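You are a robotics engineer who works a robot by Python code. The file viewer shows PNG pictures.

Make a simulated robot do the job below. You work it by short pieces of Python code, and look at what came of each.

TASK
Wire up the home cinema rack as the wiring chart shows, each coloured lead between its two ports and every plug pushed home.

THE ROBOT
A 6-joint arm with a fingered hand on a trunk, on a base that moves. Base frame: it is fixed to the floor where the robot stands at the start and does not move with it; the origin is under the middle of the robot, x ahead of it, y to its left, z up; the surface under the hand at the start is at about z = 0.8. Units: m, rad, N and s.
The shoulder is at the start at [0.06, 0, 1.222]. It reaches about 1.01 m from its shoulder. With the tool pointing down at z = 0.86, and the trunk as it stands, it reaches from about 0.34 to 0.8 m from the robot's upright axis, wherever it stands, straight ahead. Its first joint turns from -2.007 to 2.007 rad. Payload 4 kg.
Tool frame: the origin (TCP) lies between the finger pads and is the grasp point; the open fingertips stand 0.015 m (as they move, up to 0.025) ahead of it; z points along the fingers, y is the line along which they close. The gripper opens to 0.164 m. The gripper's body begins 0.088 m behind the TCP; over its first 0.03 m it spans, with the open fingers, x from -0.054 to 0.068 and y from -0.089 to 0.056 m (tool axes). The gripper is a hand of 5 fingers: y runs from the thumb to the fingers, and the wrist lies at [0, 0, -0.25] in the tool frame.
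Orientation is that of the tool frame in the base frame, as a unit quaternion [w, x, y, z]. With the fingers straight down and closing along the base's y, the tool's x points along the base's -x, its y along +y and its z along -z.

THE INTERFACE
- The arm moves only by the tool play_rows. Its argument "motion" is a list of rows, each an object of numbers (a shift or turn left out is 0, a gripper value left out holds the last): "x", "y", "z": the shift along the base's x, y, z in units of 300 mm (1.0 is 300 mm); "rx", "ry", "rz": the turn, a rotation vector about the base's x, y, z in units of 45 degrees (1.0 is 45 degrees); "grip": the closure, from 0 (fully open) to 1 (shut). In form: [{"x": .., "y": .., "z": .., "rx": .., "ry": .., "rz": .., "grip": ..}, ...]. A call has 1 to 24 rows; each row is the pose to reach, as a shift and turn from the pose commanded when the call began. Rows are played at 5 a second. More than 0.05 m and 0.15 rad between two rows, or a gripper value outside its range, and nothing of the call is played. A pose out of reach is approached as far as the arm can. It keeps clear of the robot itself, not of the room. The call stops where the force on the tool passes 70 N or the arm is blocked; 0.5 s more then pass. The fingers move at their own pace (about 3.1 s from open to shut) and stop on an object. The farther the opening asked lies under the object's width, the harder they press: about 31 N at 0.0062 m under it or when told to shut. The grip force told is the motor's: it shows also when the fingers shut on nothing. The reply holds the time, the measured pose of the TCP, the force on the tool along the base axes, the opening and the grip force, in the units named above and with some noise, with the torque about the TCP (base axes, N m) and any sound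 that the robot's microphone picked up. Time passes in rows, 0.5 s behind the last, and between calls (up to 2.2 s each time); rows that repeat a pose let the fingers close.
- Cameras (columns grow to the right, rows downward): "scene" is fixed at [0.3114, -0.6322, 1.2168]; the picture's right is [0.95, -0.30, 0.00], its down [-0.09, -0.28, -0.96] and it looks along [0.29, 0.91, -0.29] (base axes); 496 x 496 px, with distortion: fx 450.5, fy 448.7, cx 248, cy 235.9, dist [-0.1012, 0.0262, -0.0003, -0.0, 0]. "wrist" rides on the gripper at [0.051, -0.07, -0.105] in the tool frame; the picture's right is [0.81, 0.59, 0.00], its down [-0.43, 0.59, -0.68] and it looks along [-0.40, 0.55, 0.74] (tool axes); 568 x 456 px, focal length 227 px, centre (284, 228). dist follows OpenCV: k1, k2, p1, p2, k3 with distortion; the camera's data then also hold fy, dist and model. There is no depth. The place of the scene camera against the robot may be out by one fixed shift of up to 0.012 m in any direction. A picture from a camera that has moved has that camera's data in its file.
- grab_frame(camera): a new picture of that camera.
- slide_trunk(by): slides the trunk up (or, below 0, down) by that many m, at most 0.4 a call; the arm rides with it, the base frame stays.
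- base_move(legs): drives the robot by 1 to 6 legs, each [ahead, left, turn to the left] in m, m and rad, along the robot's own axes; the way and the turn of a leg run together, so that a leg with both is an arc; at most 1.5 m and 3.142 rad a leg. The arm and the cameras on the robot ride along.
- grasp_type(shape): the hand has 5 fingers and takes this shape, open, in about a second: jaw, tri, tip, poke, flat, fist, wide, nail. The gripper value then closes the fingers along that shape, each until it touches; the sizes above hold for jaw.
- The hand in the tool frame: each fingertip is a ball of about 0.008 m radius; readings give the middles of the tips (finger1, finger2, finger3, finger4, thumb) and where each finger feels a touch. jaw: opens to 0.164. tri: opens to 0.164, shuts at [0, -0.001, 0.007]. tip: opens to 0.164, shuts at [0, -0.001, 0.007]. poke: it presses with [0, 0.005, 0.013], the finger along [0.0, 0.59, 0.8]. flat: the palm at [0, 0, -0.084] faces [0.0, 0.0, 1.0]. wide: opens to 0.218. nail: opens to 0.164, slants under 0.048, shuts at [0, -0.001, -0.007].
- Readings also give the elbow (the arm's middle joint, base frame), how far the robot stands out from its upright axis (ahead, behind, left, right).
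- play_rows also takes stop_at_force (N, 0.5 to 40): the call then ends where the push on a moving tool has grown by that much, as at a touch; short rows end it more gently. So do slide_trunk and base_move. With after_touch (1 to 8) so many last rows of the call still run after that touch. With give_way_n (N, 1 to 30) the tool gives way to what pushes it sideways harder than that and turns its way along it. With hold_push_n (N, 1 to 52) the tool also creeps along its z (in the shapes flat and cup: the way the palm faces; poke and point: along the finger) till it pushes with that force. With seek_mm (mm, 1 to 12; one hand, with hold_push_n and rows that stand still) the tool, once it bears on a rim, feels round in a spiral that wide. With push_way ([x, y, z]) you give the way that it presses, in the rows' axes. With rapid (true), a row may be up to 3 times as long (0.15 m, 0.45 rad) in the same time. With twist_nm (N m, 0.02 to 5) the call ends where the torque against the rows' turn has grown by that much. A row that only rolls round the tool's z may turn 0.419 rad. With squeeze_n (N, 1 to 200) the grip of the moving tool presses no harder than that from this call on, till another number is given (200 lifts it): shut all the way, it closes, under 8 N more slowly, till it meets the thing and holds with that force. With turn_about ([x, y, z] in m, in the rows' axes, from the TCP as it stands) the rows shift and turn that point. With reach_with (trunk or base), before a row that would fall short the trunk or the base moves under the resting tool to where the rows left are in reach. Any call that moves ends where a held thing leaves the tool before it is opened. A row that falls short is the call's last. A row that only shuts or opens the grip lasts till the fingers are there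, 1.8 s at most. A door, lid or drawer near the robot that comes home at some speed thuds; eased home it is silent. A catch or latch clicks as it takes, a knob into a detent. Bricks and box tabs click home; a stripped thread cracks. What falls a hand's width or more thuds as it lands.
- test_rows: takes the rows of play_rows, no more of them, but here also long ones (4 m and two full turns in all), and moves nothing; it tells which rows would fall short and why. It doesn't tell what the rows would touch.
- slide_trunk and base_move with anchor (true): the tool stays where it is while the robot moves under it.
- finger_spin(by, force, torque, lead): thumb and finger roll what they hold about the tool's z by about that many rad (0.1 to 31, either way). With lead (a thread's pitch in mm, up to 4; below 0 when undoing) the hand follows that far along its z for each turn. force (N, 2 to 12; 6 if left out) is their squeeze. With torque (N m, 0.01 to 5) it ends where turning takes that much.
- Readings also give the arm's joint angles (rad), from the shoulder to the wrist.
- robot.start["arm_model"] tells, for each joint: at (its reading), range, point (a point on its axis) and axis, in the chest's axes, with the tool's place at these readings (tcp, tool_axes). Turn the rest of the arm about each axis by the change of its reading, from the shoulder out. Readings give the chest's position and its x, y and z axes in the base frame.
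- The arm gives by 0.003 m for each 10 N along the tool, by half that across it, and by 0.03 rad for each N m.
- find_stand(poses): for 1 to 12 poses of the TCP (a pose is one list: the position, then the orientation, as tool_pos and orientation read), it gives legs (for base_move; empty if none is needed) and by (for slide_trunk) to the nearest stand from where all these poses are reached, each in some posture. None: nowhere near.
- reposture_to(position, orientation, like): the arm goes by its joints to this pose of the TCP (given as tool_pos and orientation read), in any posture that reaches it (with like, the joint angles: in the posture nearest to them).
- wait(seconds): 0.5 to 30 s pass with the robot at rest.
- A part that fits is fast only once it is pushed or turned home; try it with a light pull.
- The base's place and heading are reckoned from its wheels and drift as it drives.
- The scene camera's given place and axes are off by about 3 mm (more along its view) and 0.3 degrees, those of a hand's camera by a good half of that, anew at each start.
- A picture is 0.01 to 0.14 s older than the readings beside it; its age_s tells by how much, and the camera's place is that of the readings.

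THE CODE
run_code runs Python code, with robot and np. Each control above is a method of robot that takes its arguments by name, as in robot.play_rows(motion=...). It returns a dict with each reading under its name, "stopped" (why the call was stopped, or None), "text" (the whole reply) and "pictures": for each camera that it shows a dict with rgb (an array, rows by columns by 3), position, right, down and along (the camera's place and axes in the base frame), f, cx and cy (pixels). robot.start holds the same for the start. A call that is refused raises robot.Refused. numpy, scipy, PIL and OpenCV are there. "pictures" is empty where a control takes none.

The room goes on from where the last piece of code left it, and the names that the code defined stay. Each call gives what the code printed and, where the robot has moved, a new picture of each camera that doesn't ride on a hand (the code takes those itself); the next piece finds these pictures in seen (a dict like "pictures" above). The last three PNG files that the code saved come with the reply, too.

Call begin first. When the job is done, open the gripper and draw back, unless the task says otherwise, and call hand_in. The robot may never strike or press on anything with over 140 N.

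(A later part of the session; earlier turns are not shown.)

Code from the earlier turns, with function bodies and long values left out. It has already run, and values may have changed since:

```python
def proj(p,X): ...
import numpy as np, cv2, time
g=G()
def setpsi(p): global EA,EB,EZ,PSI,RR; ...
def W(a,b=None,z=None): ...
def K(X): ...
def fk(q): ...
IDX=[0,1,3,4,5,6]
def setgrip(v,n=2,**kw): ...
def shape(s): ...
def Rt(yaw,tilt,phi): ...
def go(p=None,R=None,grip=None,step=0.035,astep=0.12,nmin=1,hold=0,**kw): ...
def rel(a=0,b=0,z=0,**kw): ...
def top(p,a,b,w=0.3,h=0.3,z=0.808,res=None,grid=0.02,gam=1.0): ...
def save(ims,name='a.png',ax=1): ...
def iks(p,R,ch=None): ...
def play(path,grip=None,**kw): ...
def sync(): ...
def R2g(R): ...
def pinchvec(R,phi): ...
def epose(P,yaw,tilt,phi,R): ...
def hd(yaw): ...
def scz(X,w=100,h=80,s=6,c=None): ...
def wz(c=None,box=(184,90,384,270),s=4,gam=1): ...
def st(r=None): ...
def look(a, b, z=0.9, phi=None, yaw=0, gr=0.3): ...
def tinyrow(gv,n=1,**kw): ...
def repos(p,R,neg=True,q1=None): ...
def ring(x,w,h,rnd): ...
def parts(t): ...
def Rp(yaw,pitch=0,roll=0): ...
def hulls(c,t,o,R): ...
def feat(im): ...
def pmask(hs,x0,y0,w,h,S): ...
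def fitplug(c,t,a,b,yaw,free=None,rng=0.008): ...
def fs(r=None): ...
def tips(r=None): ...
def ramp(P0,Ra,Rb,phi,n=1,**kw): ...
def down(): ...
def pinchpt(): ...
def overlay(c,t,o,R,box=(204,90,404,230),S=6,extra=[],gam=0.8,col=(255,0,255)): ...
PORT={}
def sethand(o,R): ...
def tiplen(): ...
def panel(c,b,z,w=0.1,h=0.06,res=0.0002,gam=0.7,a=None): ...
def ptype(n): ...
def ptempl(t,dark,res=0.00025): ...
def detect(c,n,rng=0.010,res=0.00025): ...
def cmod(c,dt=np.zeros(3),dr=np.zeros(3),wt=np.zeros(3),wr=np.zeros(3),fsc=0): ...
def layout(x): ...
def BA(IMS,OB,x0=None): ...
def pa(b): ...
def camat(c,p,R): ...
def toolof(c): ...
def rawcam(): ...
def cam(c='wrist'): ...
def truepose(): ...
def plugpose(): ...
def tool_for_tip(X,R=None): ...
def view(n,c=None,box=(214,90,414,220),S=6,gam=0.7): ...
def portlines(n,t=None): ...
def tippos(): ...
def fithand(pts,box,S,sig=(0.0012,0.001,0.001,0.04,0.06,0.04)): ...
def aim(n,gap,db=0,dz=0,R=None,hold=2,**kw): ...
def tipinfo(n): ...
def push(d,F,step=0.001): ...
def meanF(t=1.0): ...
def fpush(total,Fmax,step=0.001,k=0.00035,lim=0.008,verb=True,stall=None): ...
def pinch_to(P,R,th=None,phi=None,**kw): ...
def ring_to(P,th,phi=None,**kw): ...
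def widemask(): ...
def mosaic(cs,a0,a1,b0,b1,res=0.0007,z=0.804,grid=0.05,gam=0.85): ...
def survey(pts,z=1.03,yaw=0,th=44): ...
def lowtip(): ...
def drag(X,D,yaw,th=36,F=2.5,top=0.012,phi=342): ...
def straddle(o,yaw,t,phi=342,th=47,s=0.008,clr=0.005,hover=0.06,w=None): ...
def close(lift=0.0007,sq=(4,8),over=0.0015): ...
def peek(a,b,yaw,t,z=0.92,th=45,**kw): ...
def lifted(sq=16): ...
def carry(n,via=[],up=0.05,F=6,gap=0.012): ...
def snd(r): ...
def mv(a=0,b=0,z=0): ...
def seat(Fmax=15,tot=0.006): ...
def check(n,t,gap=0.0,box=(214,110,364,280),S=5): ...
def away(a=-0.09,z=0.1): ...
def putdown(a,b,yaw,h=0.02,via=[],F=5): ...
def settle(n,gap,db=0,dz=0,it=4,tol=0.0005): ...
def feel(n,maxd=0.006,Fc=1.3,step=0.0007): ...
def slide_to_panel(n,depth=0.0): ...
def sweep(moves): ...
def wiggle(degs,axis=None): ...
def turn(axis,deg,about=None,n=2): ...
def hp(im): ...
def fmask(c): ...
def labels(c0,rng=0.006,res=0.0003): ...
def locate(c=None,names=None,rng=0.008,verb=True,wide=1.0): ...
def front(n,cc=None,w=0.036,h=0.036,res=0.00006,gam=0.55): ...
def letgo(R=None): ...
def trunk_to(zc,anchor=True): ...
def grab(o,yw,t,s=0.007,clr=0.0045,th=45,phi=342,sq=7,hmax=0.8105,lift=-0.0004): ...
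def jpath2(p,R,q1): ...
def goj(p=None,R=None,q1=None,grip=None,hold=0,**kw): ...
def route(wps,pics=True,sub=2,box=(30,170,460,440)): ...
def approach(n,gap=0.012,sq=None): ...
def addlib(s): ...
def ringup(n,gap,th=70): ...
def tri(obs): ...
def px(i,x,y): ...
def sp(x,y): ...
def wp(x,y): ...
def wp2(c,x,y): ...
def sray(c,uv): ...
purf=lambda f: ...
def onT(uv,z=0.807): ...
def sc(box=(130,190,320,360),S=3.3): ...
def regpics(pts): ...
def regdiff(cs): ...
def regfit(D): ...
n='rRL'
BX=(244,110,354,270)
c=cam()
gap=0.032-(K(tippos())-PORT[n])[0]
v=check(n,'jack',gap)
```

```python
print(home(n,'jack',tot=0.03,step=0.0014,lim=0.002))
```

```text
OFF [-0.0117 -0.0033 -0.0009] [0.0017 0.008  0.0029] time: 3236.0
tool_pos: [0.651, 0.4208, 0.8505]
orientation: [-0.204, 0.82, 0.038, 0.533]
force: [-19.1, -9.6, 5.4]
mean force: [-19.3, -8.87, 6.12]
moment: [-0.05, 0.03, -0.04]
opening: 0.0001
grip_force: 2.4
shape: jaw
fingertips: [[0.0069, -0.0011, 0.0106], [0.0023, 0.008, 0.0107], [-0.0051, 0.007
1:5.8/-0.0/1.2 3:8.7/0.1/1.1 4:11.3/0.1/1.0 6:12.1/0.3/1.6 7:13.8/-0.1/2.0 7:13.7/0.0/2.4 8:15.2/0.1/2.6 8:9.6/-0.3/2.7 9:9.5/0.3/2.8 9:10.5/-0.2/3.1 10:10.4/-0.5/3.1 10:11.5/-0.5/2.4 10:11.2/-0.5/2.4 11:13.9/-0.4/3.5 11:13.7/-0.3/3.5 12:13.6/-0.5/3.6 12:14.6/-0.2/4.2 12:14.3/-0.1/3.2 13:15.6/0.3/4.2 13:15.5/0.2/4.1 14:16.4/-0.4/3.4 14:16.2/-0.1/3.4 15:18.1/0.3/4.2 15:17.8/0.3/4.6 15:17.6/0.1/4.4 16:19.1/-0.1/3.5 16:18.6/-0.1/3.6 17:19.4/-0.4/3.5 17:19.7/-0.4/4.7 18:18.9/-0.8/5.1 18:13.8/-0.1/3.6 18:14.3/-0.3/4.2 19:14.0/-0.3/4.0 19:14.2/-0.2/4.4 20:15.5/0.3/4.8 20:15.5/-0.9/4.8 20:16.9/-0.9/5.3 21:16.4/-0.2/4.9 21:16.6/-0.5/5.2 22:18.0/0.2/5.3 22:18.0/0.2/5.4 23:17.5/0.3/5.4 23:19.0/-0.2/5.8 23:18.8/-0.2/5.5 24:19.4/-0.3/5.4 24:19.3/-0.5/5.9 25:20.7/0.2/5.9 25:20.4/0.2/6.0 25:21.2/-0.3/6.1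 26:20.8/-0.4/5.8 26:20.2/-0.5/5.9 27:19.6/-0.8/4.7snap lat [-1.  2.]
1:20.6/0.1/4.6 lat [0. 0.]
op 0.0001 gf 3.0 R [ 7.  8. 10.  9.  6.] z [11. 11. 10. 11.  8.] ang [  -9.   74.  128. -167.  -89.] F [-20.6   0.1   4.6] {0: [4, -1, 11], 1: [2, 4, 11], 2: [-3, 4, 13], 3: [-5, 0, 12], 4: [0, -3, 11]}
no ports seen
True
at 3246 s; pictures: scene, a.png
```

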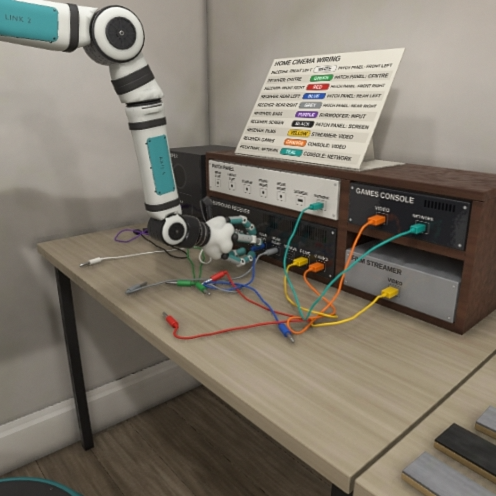

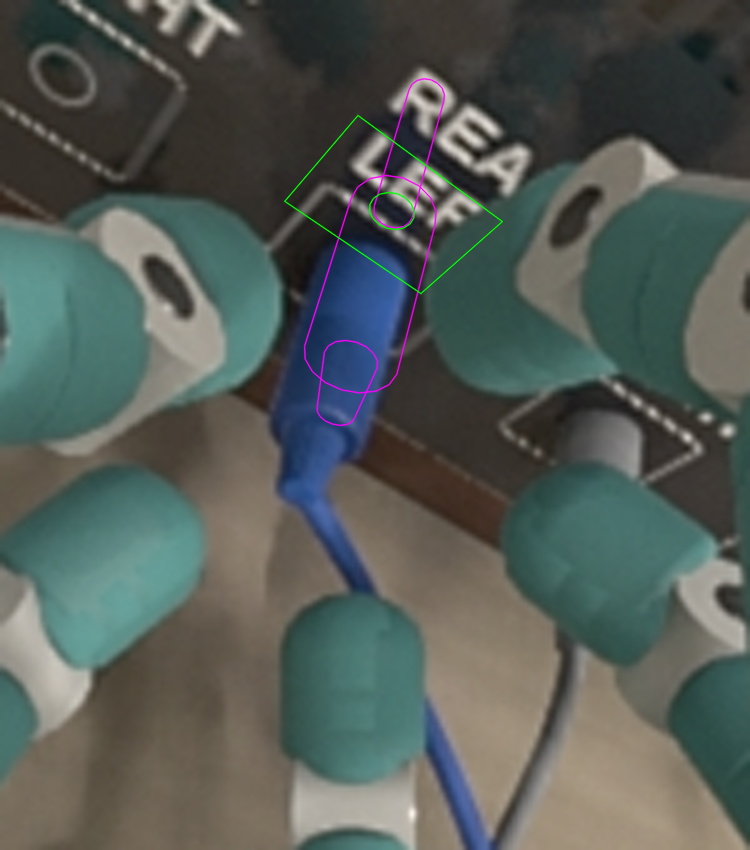

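```python
addlib('''
def _play0(path,grip=None,**kw):
    r=None
    while path:
        n=min(24,len(path))
        while n>1 and sum(np.linalg.norm(rv(path[i][1]@(path[i-1][1] if i else g.R).T)) for i in range(n))>2.8: n-=1
        part,path=path[:n],path[n:]
        r=upd(robot.play_rows(motion=[mkrow(g.p,g.R,p,R,grip) for p,R in part],**kw))
        g.p,g.R=part[-1]
        pm,Rm=pose()
        if r['stopped'] or 'hold_push_n' in kw or 'give_way_n' in kw or np.linalg.norm(pm-g.p)>0.012+0.0004*np.linalg.norm(r['force']) or np.linalg.norm(rv(Rm@g.R.T))>0.06:
            if not r['stopped'] and 'hold_push_n' not in kw and 'give_way_n' not in kw: print('OFF',pm-g.p,rv(Rm@g.R.T),r['text'][:300])
            sync()
            if r['stopped']: print('STOP:',r['stopped'])
            if path: return r
    return r
''')
meanF(0.5);sync();g.off=np.zeros(3);g.offr=np.zeros(3);rel(a=-0.01,z=0.01,hold=3);save([check(n,'jack')],'a.png');print(g.done)
```

```text
loc ['rC', 'rFR', 'rc', 'rfr'] off [ 0.   1.4 -0.6] rot [ 2.5  1.8 -1.4] vs reading [ 1.6  0.6 -0.5] res 0.05
['rRR', 'rGAMES', 'cVID', 'rBASS', 'rFILMS', 'sVID', 'pNET', 'cNET', 'sub', 'rFL', 'rRL']
at 3247 s; pictures: scene, a.png
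```

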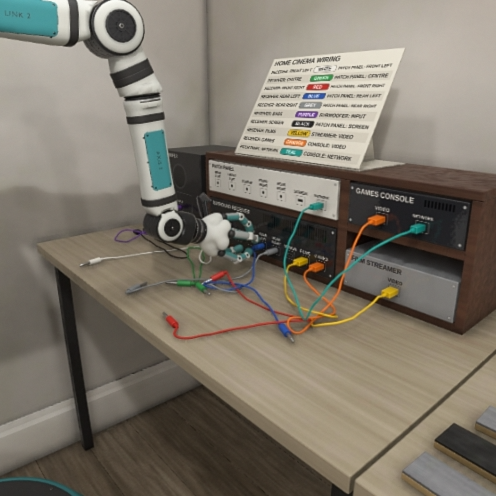

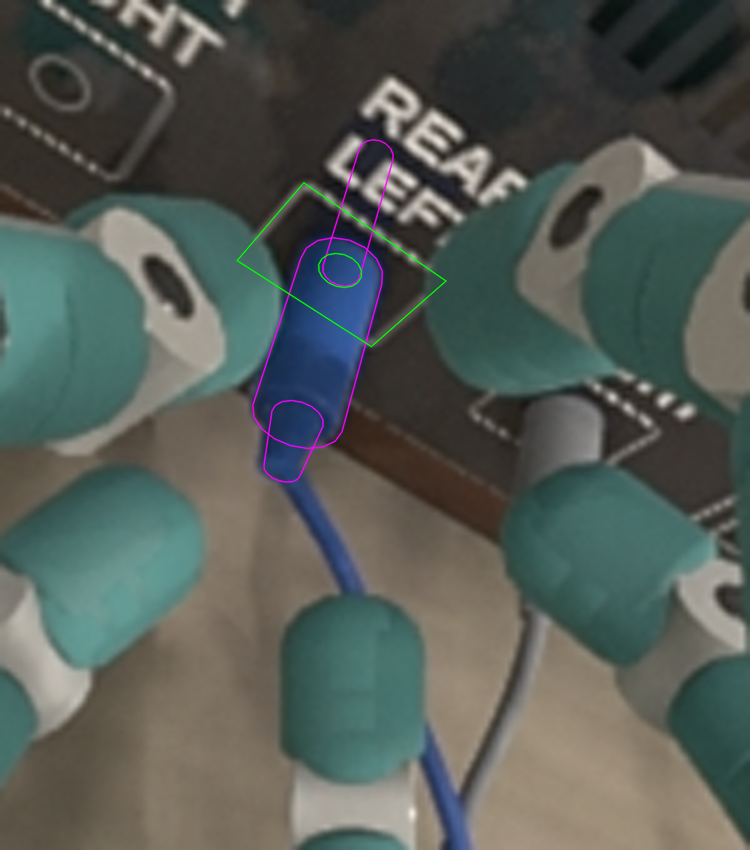

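```python
away(a=-0.12,z=0.16)
cs=survey([(0.62,0.46),(0.62,0.28),(0.56,0.2),(0.64,0.1),(0.56,0.04),(0.55,-0.08),(0.55,-0.2)]);g.cs=cs
save(mosaic(cs,0.38,0.84,-0.32,0.68,res=0.00055),'a.png')
save([top(cs[3],0.64,0.08,0.24,0.24,z=0.812,res=0.0003),top(cs[4],0.62,0.04,0.24,0.24,z=0.812,res=0.0003)],'b.png')
```

```text
t 3257.1 abz [0.6272 0.1204 1.0527] F [-0.2  0.4  0.1] open 0.0408 gf 0.1 q [ 0.13  0.64  2.28 -0.17 -0.57  1.93]
at 3272 s; pictures: scene, a.png, b.png
```

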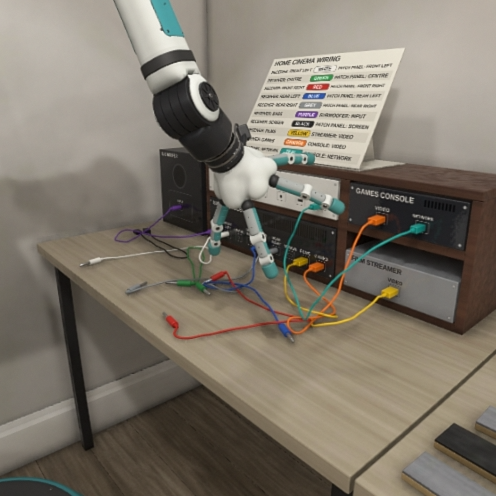

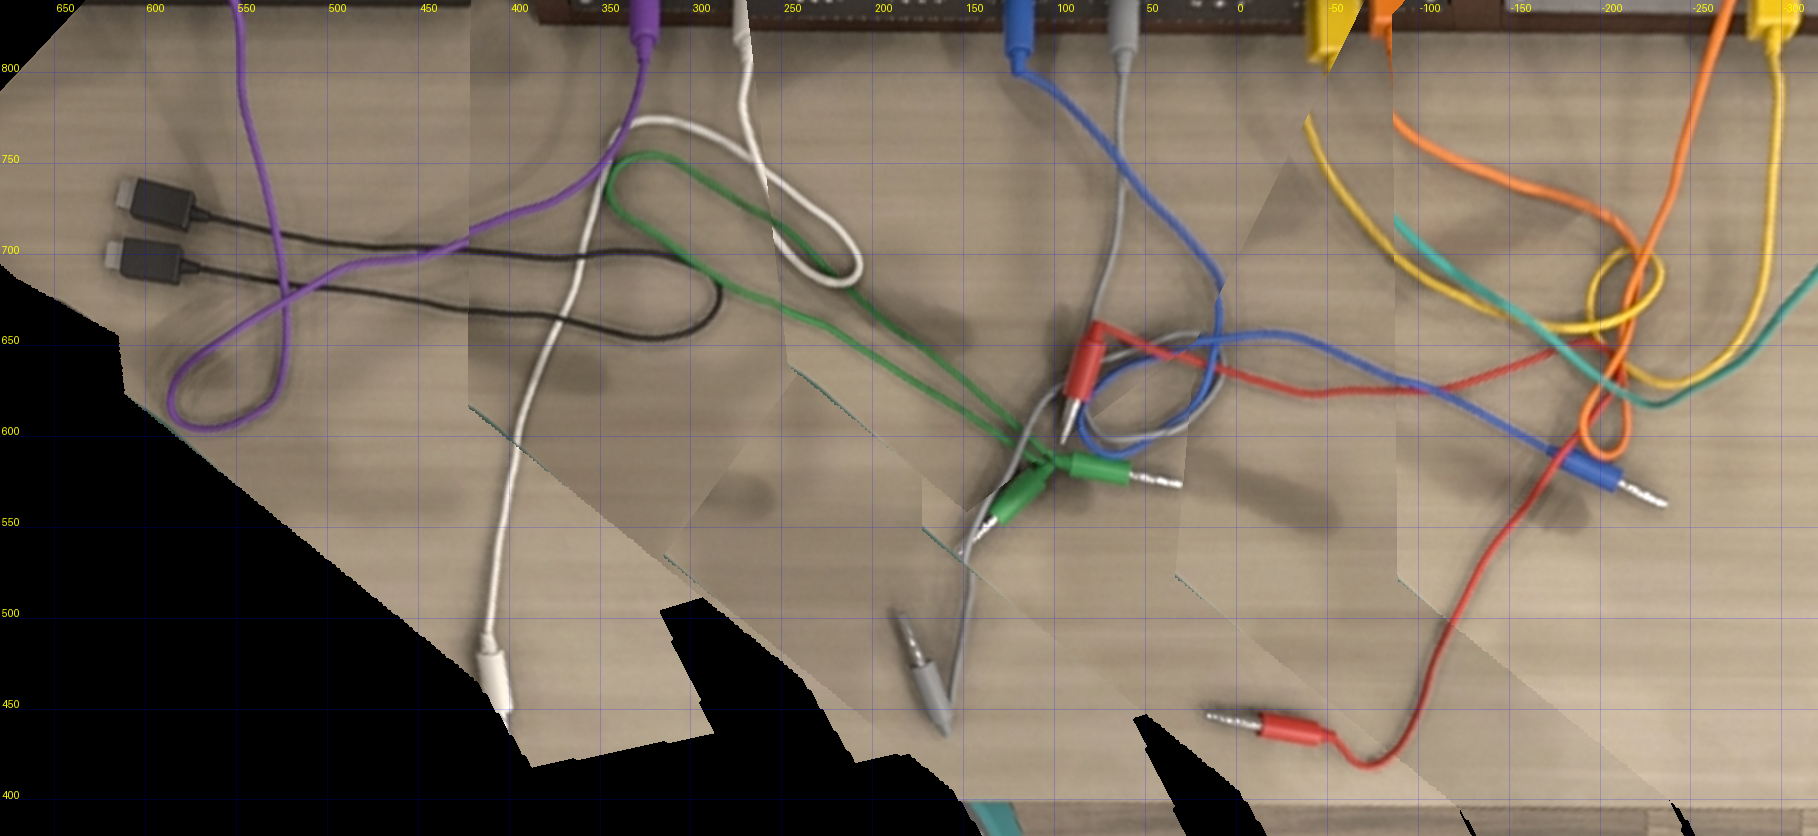

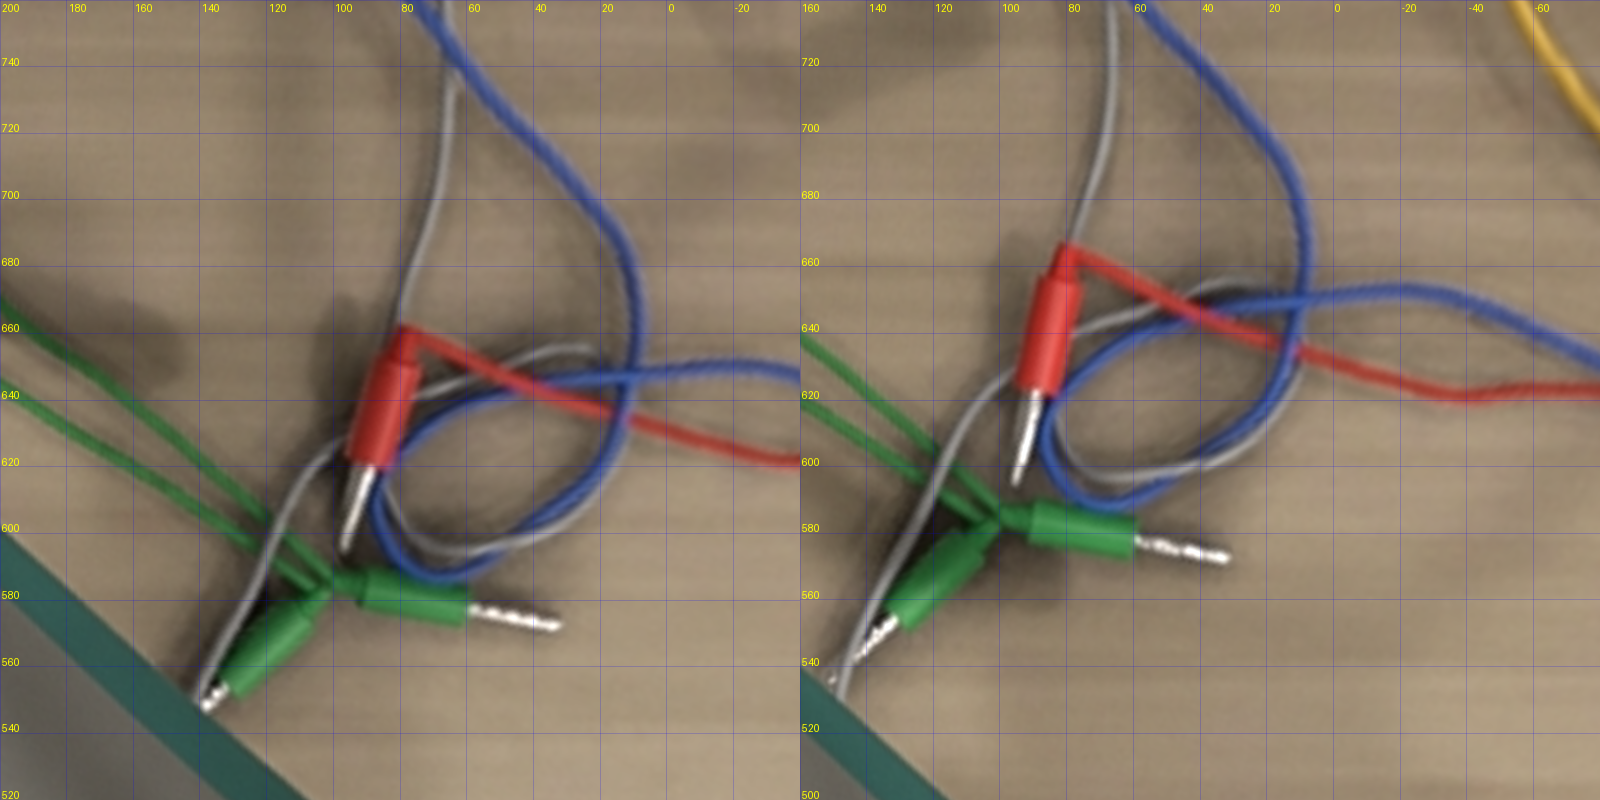

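```python
def tri2(pairs,z=0.812): return tri([(c,proj(c,W(a,b,z))) for c,a,b in pairs])
for nm,p3,p4 in [('tip',(0.595,0.097),(0.595,0.095)),('front',(0.621,0.0885),(0.6225,0.0885)),('rear',(0.652,0.081),(0.655,0.0825)),('relief',(0.661,0.078),(0.665,0.0795))]:
    print(nm,tri2([(cs[3],*p3),(cs[4],*p4)]))
print(K(cs[3]['position']),K(cs[4]['position']))
go(W(0.55,-0.2,1.12));c=cam('scene');u,v=proj(c,W(0.63,0.08,0.815)).astype(int);box=(u-45,v-30,u+45,v+30)
save([overlay(c,'jack',W(0.653,0.081,0.818),Rp(166,-8),box,12,[],0.8)],'a.png')
```

```text
tip (array([0.5952, 0.0956, 0.8076]), np.float64(0.5897591515964109))
front (array([0.6212, 0.0889, 0.8159]), np.float64(0.3182798604228765))
rear (array([0.651 , 0.0831, 0.8229]), np.float64(0.2057492779040615))
relief (array([0.6596, 0.0805, 0.8254]), np.float64(0.40344621302224937))
[0.6162 0.1528 1.1508] [0.5373 0.0939 1.1532]
at 3273 s; pictures: scene, a.png
```

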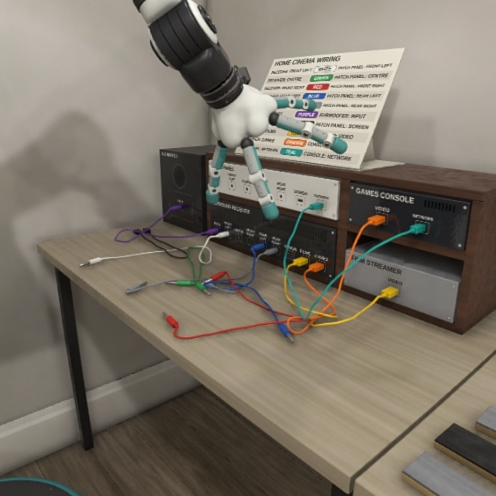

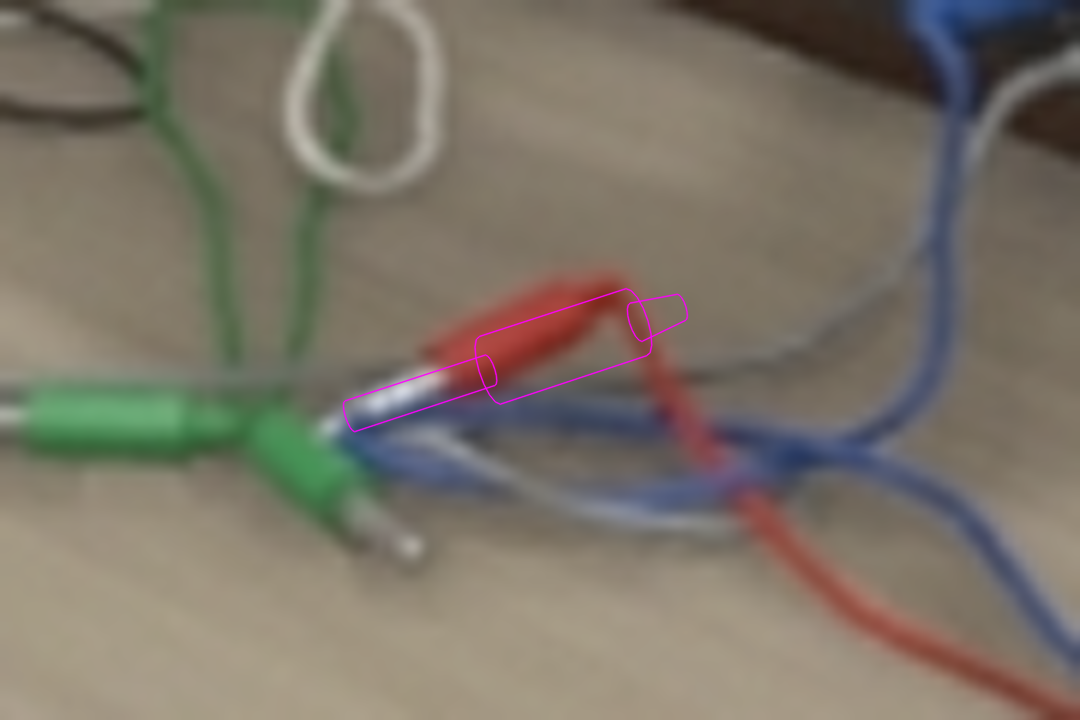

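```python
for ph in (0,180):
    for (a,b,z,yw) in [(0.636,0.086,0.826,168),(0.65,0.12,0.88,110),(0.695,0.145,0.816,55)]:
        print(ph,yw,[q[IDX].round(2).tolist() for q in iks(W(a,b,z),Rt(yw,0,ph))])
```

```text
0 168 [[0.14, 1.27, 1.42, -0.0, 0.45, -1.51]]
0 110 [[0.08, 1.16, 1.48, -0.0, 0.51, -0.43]]
0 55 [[0.03, 1.4, 1.15, -0.0, 0.59, 0.57]]
180 168 [[0.14, 1.27, 1.42, -0.0, 0.45, 1.63]]
180 110 [[0.08, 1.16, 1.48, -0.0, 0.51, 2.71]]
180 55 [[0.03, 1.4, 1.15, -0.0, 0.59, -2.57]]
at 3273 s; pictures: none, as the robot has not moved
```

```python
addlib('''
def vover(m,hy,ph,Rq=0.026):
    """open three-tip pinch round the point m (the plug's middle, in 3D)"""
    Rv=Rt(hy,0,ph);yv=Rv[:,1];p=np.array(m)+[0,0,0.007]+0.0955*Rq*yv;pu=np.array([p[0],p[1],max(g.p[2],0.98)])
    if g.p[2]<0.97: go(g.p+[0,0,0.98-g.p[2]])
    shape('tip');setgrip(R2g(Rq),2,squeeze_n=200)
    S=[q for q in iks(p,Rv) if q[5]>0];assert S,'no ik'
    q1=min([q for q in iks(pu,Rv) if q[5]>0],key=lambda q:np.abs(q-S[0]).sum())
    repos(pu,Rv,q1=q1);go(p+[0,0,0.05],hold=3);go(p+[0,0,0.04],hold=2);refit();go(p+[0,0,0.03],Rv,hold=2)
    g.vp,g.vR,g.vRq,g.vph=p,Rv,Rq,ph;c=cam();g.c=c;return c
def vclose(sq=6,w=0.014,dp=np.zeros(3)):
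    p,Rv,Rq=g.vp+dp,g.vR,g.vRq;yv=Rv[:,1];go(p+[0,0,0.018],Rv,hold=1)
    r=go(p,step=0.0015,stop_at_force=1.8);g.R=Rv;g.p=np.array([p[0],p[1],g.p[2]]);print('z %.4f'%g.p[2]);fs();g.v0=wz(None,(184,130,384,330),3);g.v1=g.v0[:,:9]
    if g.p[2]>p[2]+0.004: print('TOO HIGH');return False
    Rc=(w+0.016)/1.809;go(g.p-0.0955*(Rq-Rc)*yv,grip=R2g(Rc-0.001),hold=5,squeeze_n=2);setgrip(1.0,2,squeeze_n=4);setgrip(1.0,1,squeeze_n=sq);fs()
    g.v1=wz(None,(184,130,384,330),3);return bool(g.last.get('touch'))
''')
go(W(0.58,0.05,1.10));c=vover(W(0.637,0.086,0.8195),168,0)
save([overlay(c,'jack',W(0.651,0.0831,0.8229),Rp(168,-14),(184,130,384,330),4)],'a.png');fs()
```

```text
op 0.035 gf 0.1 R [117.  26.  25. 119.  26.] z [ -9.   7.   7. -11.   7.] ang [ -18.   55.  126. -162.  -90.] F [-0.1 -0.  -0.1] {}
at 3289 s; pictures: scene, a.png
```

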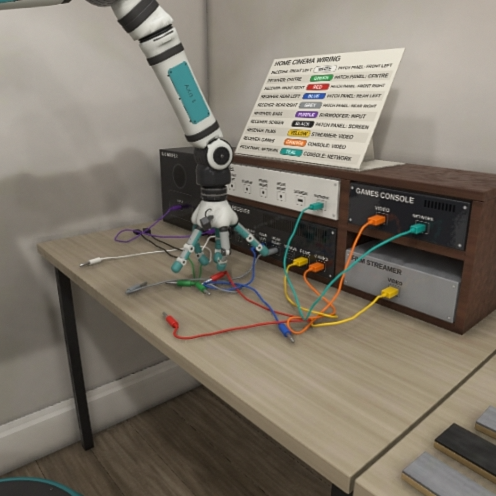

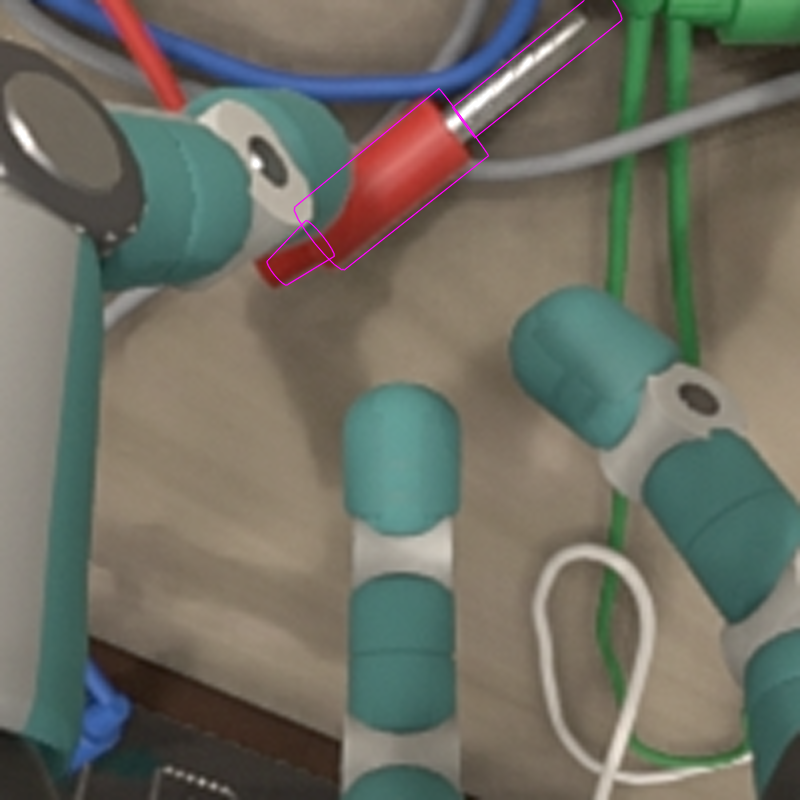

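```python
ok=vclose(sq=6,dp=W(0.001,0,-0.001));print(ok)
if ok: rel(z=0.02,step=0.005,hold=2);fs()
save([g.v0,g.v1,wz(None,(184,130,384,330),3)],'a.png')
```

```text
z 0.8255
op 0.035 gf 0.1 R [117.  26.  25. 119.  26.] z [ -9.   7.   7. -11.   7.] ang [ -18.   55.  126. -162.  -90.] F [-0.6  0.3  0.2] {}
op 0.0083 gf 5.8 R [106.  13.  14.  99.  13.] z [-1.  7.  6.  2.  7.] ang [ -18.   53.  123. -162.  -86.] F [-0.4 -0.3  0.2] {1: [6, 6, 10], 2: [-7, 5, 8], 4: [-1, -8, 10]}
True
op 0.0068 gf 6.2 R [100.  12.  14.  95.  13.] z [3. 7. 6. 5. 7.] ang [ -18.   61.  123. -162.  -86.] F [-0.3 -0.4 -0.3] {1: [5, 5, 11], 2: [-6, 6, 9], 4: [-1, -7, 9]}
at 3298 s; pictures: scene, a.png
```

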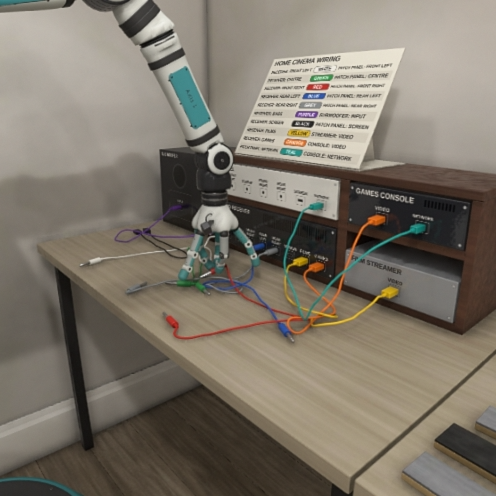

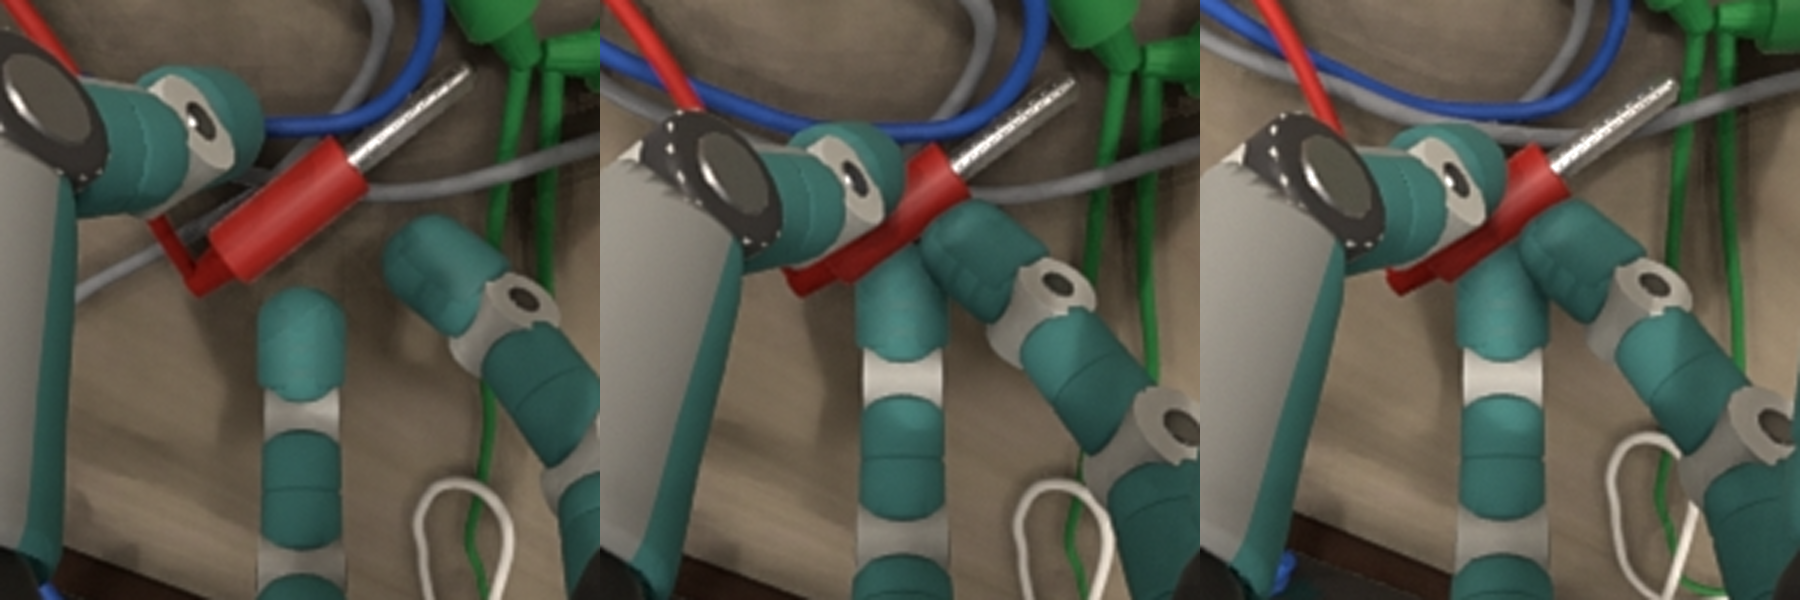

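```python
go(W(0.64,0.10,0.865),step=0.01);go(W(0.66,0.125,0.865),Rt(120,0,0),step=0.015,astep=0.1);go(W(0.695,0.138,0.855),Rt(70,0,0),step=0.015,astep=0.1,hold=1);fs()
v0=wz(None,(134,100,434,400),2)
r=go(W(0.695,0.138,0.8185),step=0.004,stop_at_force=2);fs();st()
setgrip(R2g(0.024),4,squeeze_n=2);rel(z=0.03,step=0.01);rel(z=0.07,hold=2);c=cam();save([v0,top(c,0.66,0.12,0.24,0.24,res=0.0003)],'a.png')
```

```text
STOP: stopped in row 10: the held thing left the tool; the commanded pose is now the measured one
op 0.0 gf 3.7 R [113.   9.  10. 117.   7.] z [-6.  9. 10. -9.  8.] ang [ -18.   41.  132. -162.  -92.] F [ 0.1 -0.5 -0.4] {}
STOP: stopped in row 10: the force on the tool changed by as much as was asked; the commanded pose now lies on the row's line, as far along as the tool got
op 0.0 gf 6.0 R [ 94.   8.   8. 101.   4.] z [ 4.  9. 11.  2.  7.] ang [ -18.   33.  142. -162.  -87.] F [0.4 1.1 0.6] {}
t 3307.4 abz [0.6959 0.137  0.8201] F [0.4 1.1 0.6] open 0.0 gf 6.0 q [ 0.05  1.39  1.16 -0.    0.59  0.2 ]
at 3312 s; pictures: scene, a.png
```

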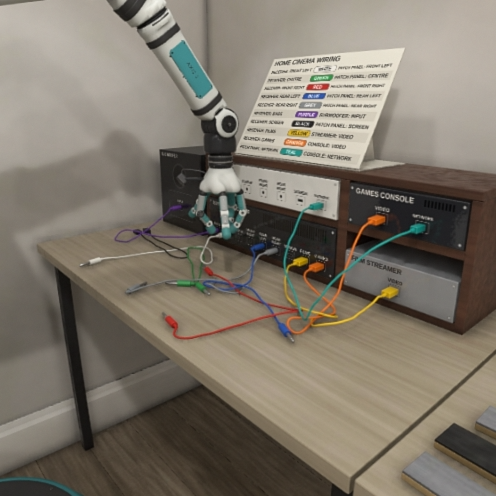

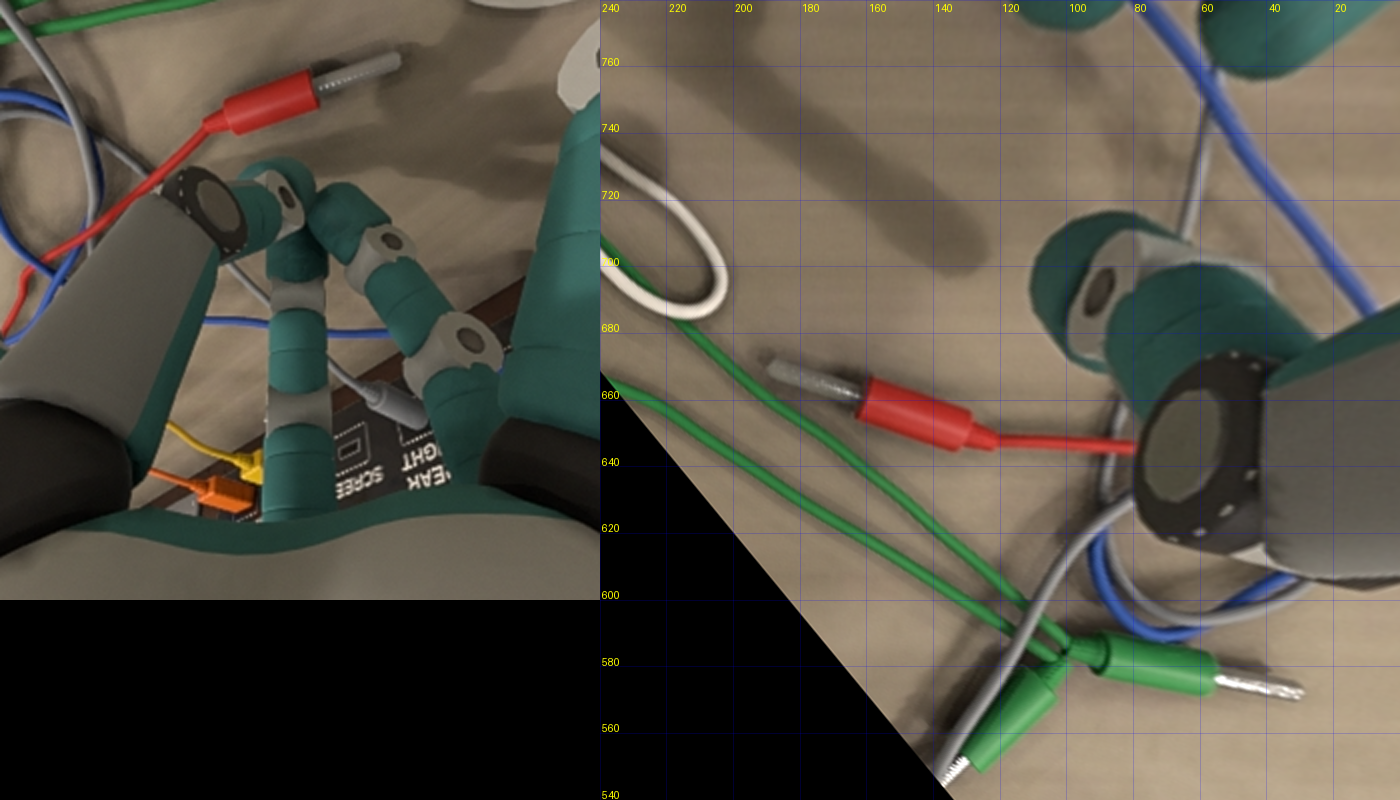

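```python
go(W(0.62,0.13,1.02));shape('jaw');setgrip(0.5,2,squeeze_n=200)
repos(W(0.64,0.14,1.02),Rt(60,45,342));st()
o,yw=peek(0.656,0.146,72,'jack',z=0.93);save([g.vis,wz(g.c,(120,100,420,400),3)],'a.png');st()
```

```text
t 3320.3 abz [0.6388 0.1404 1.0193] F [ 0.3  0.5 -0.9] open 0.0812 gf 0.0 q [ 0.37  0.89  1.82 -1.85 -0.81  2.49]
fit jack rear [0.6507 0.1296 0.8075] yaw 71.8 q 0.89 {}
t 3321.7 abz [0.6596 0.1547 0.9303] F [ 0.6  0.2 -0.1] open 0.114 gf 0.1 q [ 0.33  1.19  1.5  -2.   -0.89  2.47]
at 3322 s; pictures: scene, a.png
```

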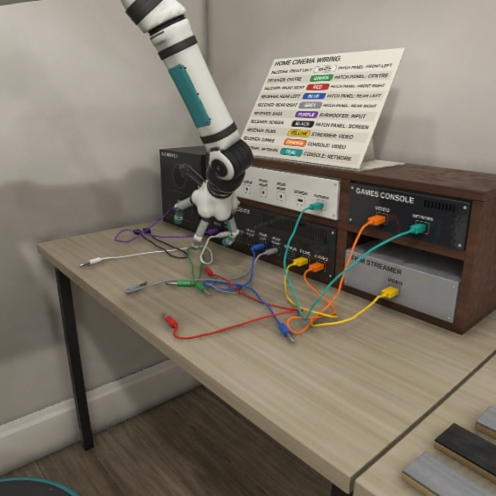

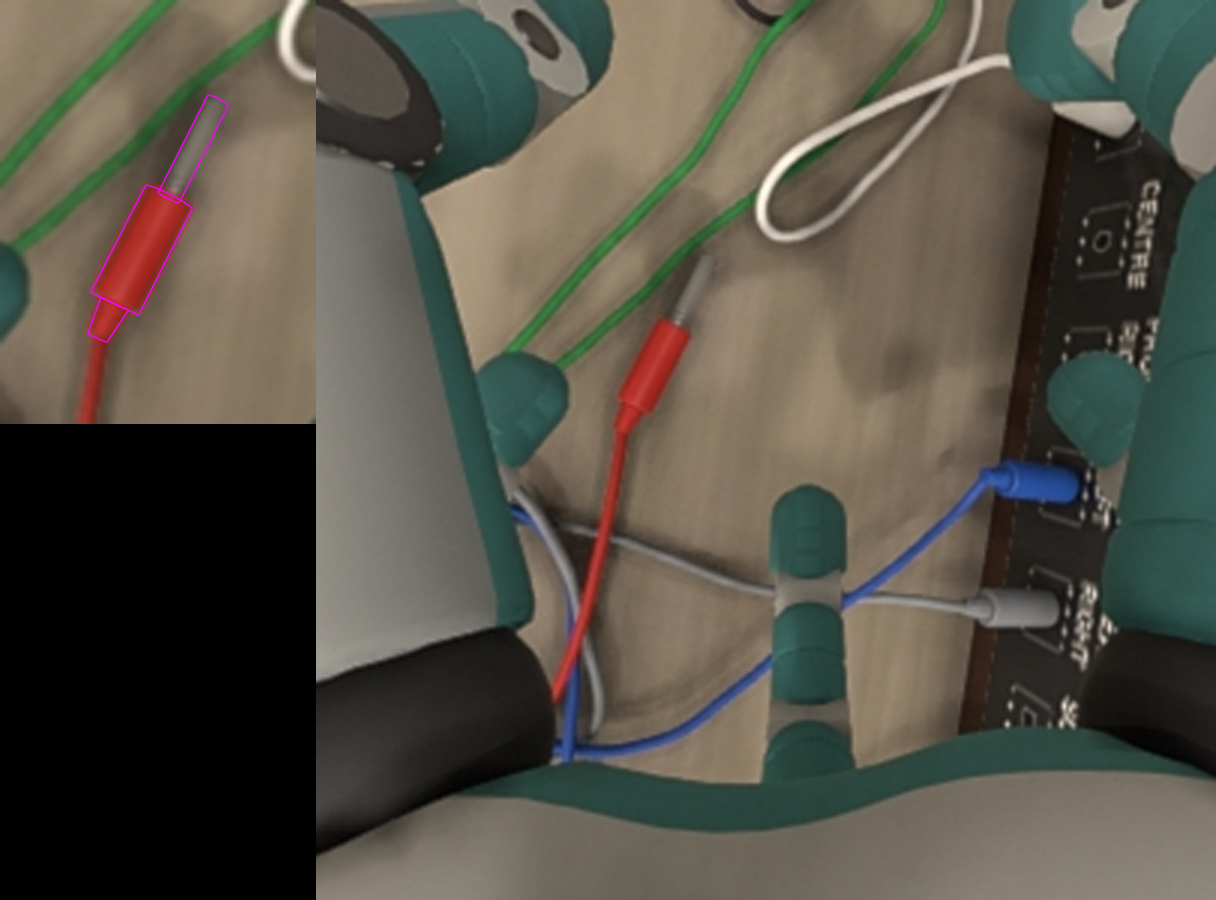

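```python
ok=grab(o,yw,'jack',s=0.009,sq=8,clr=0.0035);print(ok);save([g.v0,g.v1],'a.png');st()
```

```text
STOP: stopped in row 13: the force on the tool changed by as much as was asked; the commanded pose now lies on the row's line, as far along as the tool got
pinch height 0.8098
op 0.0451 gf 0.0 R [31. 31. 31. 31. 31.] z [7. 7. 8. 6. 7.] ang [ -17.   55.  126. -162.  -89.] F [0.8 0.2 2.3] {}
op 0.0297 gf 2.4 R [19. 20. 21. 20. 21.] z [5. 5. 6. 6. 6.] ang [ -19.   53.  123. -160.  -91.] F [-0.  -0.8  1.2] {2: [-15, 12, 7], 3: [-20, -1, 7]}
op 0.0297 gf 1.8 R [19. 19. 21. 20. 21.] z [5. 5. 6. 6. 6.] ang [ -19.   57.  123. -160.  -91.] F [-0.1 -0.1  0.1] {2: [-14, 12, 7], 3: [-18, -2, 7]}
op 0.0288 gf 3.9 R [16. 16. 20. 19. 18.] z [5. 4. 5. 5. 5.] ang [ -21.   51.  120. -153.  -91.] F [0.1 0.3 0.1] {2: [-12, 10, 7], 3: [-17, -2, 6]}
op 0.0237 gf 7.6 R [10. 10. 16. 15. 15.] z [2. 2. 4. 4. 2.] ang [ -23.   56.  112. -146.  -91.] F [-0.3 -0.1  0.2] {2: [-8, 11, 5], 3: [-10, -4, 5]}
True
t 3347.0 abz [0.6565 0.1459 0.8566] F [-0.3 -0.1  0.2] open 0.0237 gf 7.6 q [ 0.35  1.37  1.36 -1.98 -0.88  2.42]
  touch [None, None, [-0.0075, 0.0112, 0.0052], [-0.01, -0.0042, 0.0048], None]
at 3347 s; pictures: scene, a.png
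```

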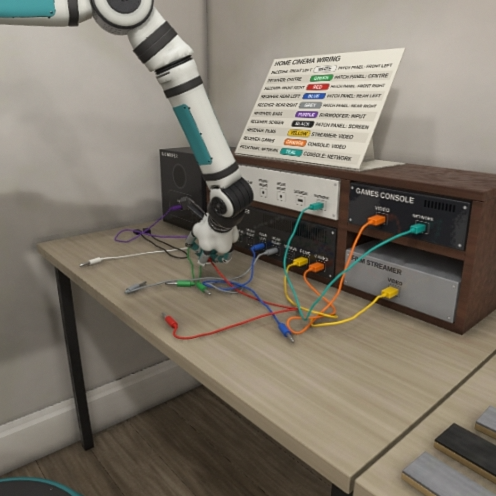

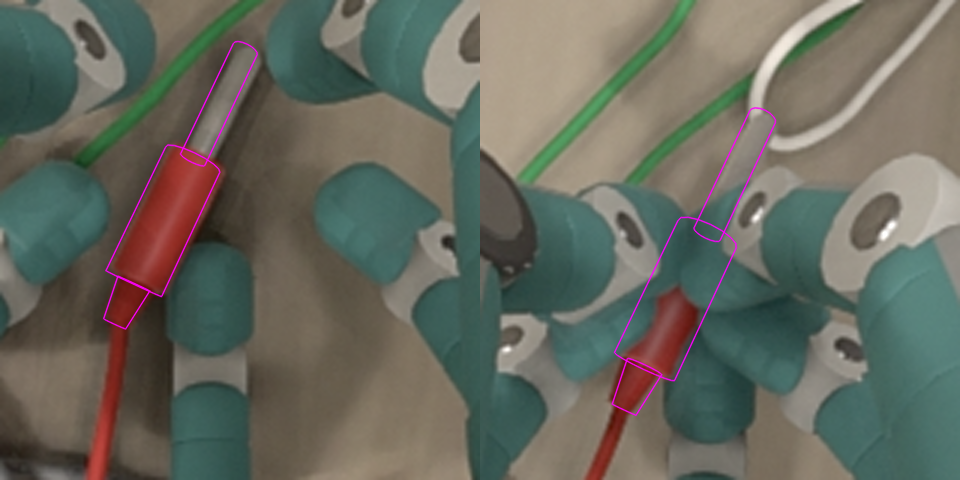

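```python
n='rFR';BX=(244,100,354,260);route([(0.66,0.15,0.89,50),(0.69,0.165,0.89,0)],pics=False);approach(n,0.010,sq=9)
```

```text
(0.66, 0.15, 0.89) F [-0.8  0.  -0.4] op 0.0197 [2, 3] 
(0.69, 0.165, 0.89) F [ 0.7  0.3 -0.1] op 0.0197 [2, 3] 
op 0.0182 gf 9.2 R [ 9.  9. 16. 13. 13.] z [3. 3. 4. 5. 4.] ang [ -25.   58.  109. -146.  -92.] F [-0.1 -0.2 -0.4] {2: [-6, 11, 5], 3: [-9, -5, 7]}
loc ['rC', 'rFR', 'rSCREEN'] off [-2.   1.3 -1.3] rot [-3.3 -1.  -1.8] vs reading [ 1.   0.1 -0.4] res 0.19
loc ['rC', 'rFR'] off [-0.3  0.  -1.8] rot [-3.2 -2.2 -2.4] vs reading [ 1.8  0.5 -1.1] res 0.04
tip rel. port mm [-8.3 -1.3 -0.4] yaw -0.5 pitch 0.1
t 3363.3 abz [0.7637 0.173  0.8576] F [-0.  -0.1 -0.2] open 0.0172 gf 8.9 q [-0.01  1.31  1.55  0.02 -0.5   1.87]
  touch [None, None, [-0.0053, 0.0109, 0.0061], [-0.0079, -0.0054, 0.0062], None]
at 3364 s; pictures: scene, a.png
```

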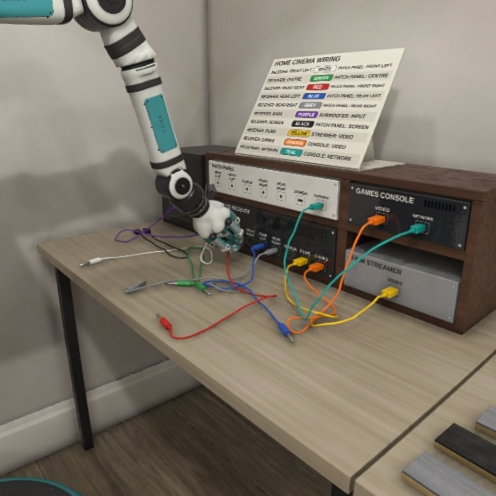

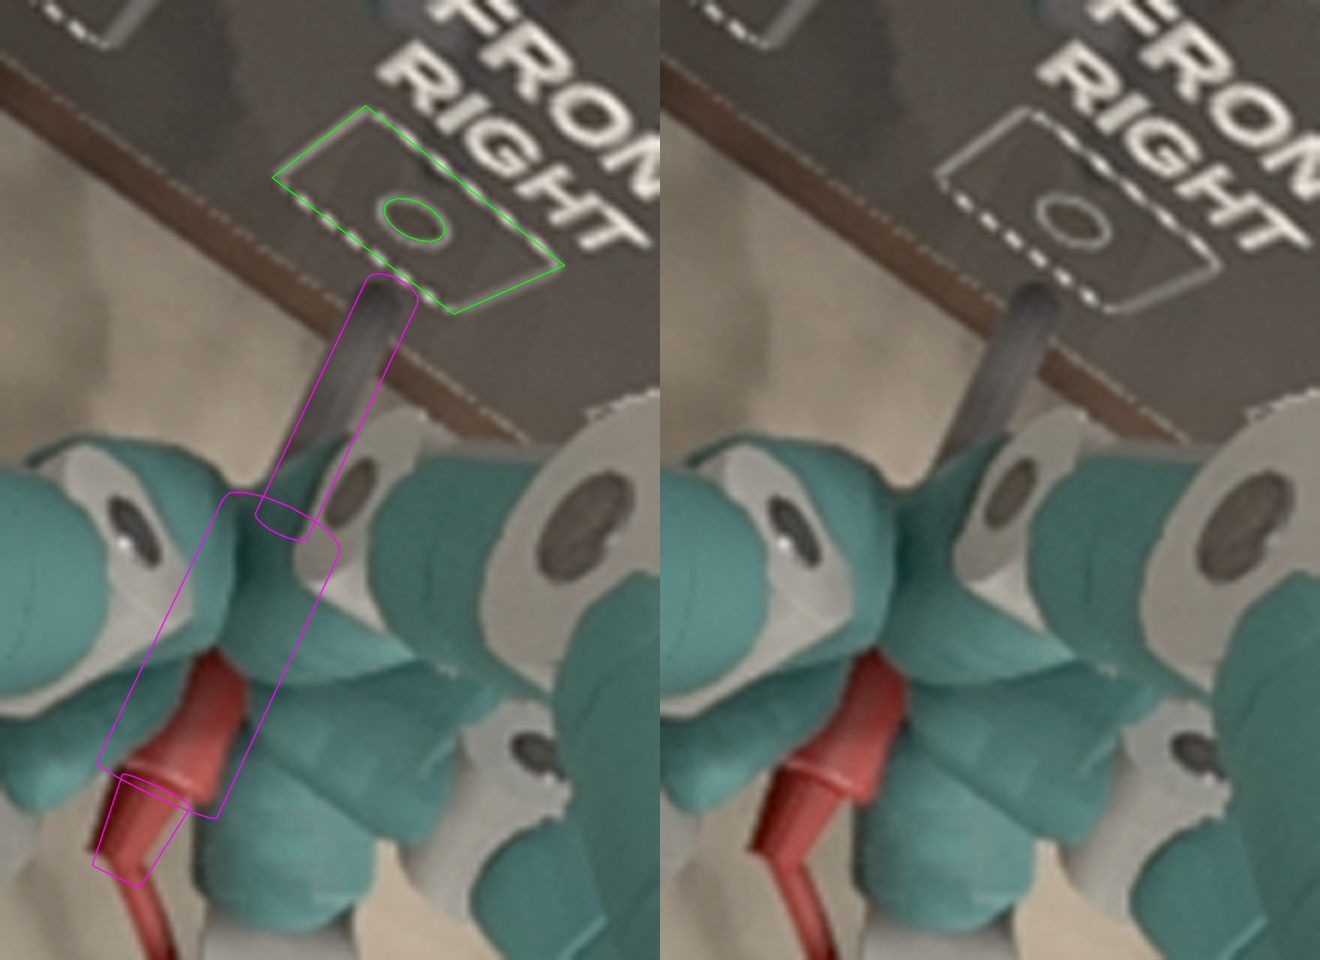

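```python
SG3=(0.002,0.0015,0.003,0.03,0.015,0.08)
fithand([((.059,0,0),373,308),((-.010,0,0),112,858)],BX[:2],6,sig=SG3)
settle(n,0.005,it=2);feel(n,maxd=0.008,step=0.001);save([view(n,g.c,BX,6),front(n)],'a.png');fs()
```

```text
shift mm [ 1.6  0.2 -2.6] roll,down,left deg [ 0.   0.2 -0.1] res [ 0.  -0.  -0.   0.1]
tip rel. port mm [-4.4  0.3  0.4] yaw -0.4 pitch -0.1
3.6:-0.1/-0.5/-0.5 4.6:0.2/-0.2/0.1 5.6:0.2/-0.3/-0.2 6.6:0.5/-0.5/-0.6 7.6:0.2/-0.3/-0.1 8.6:0.4/-0.2/-0.4
loc ['rC', 'rc', 'rfr'] off [-2.3  0.6 -1.6] rot [ 0.9  1.9 -2.2] vs reading [ 0.3  1.1 -0.2] res 0.13
tip rel. port mm [ 6.4 -0.3  0.5] yaw -0.4 pitch -0.2
op 0.0172 gf 9.4 R [ 9.  9. 16. 13. 13.] z [3. 3. 6. 5. 4.] ang [ -25.   58.  109. -146.  -92.] F [-0.4 -0.2 -0.4] {2: [-5, 11, 6], 3: [-9, -5, 7]}
at 3384 s; pictures: scene, a.png
```

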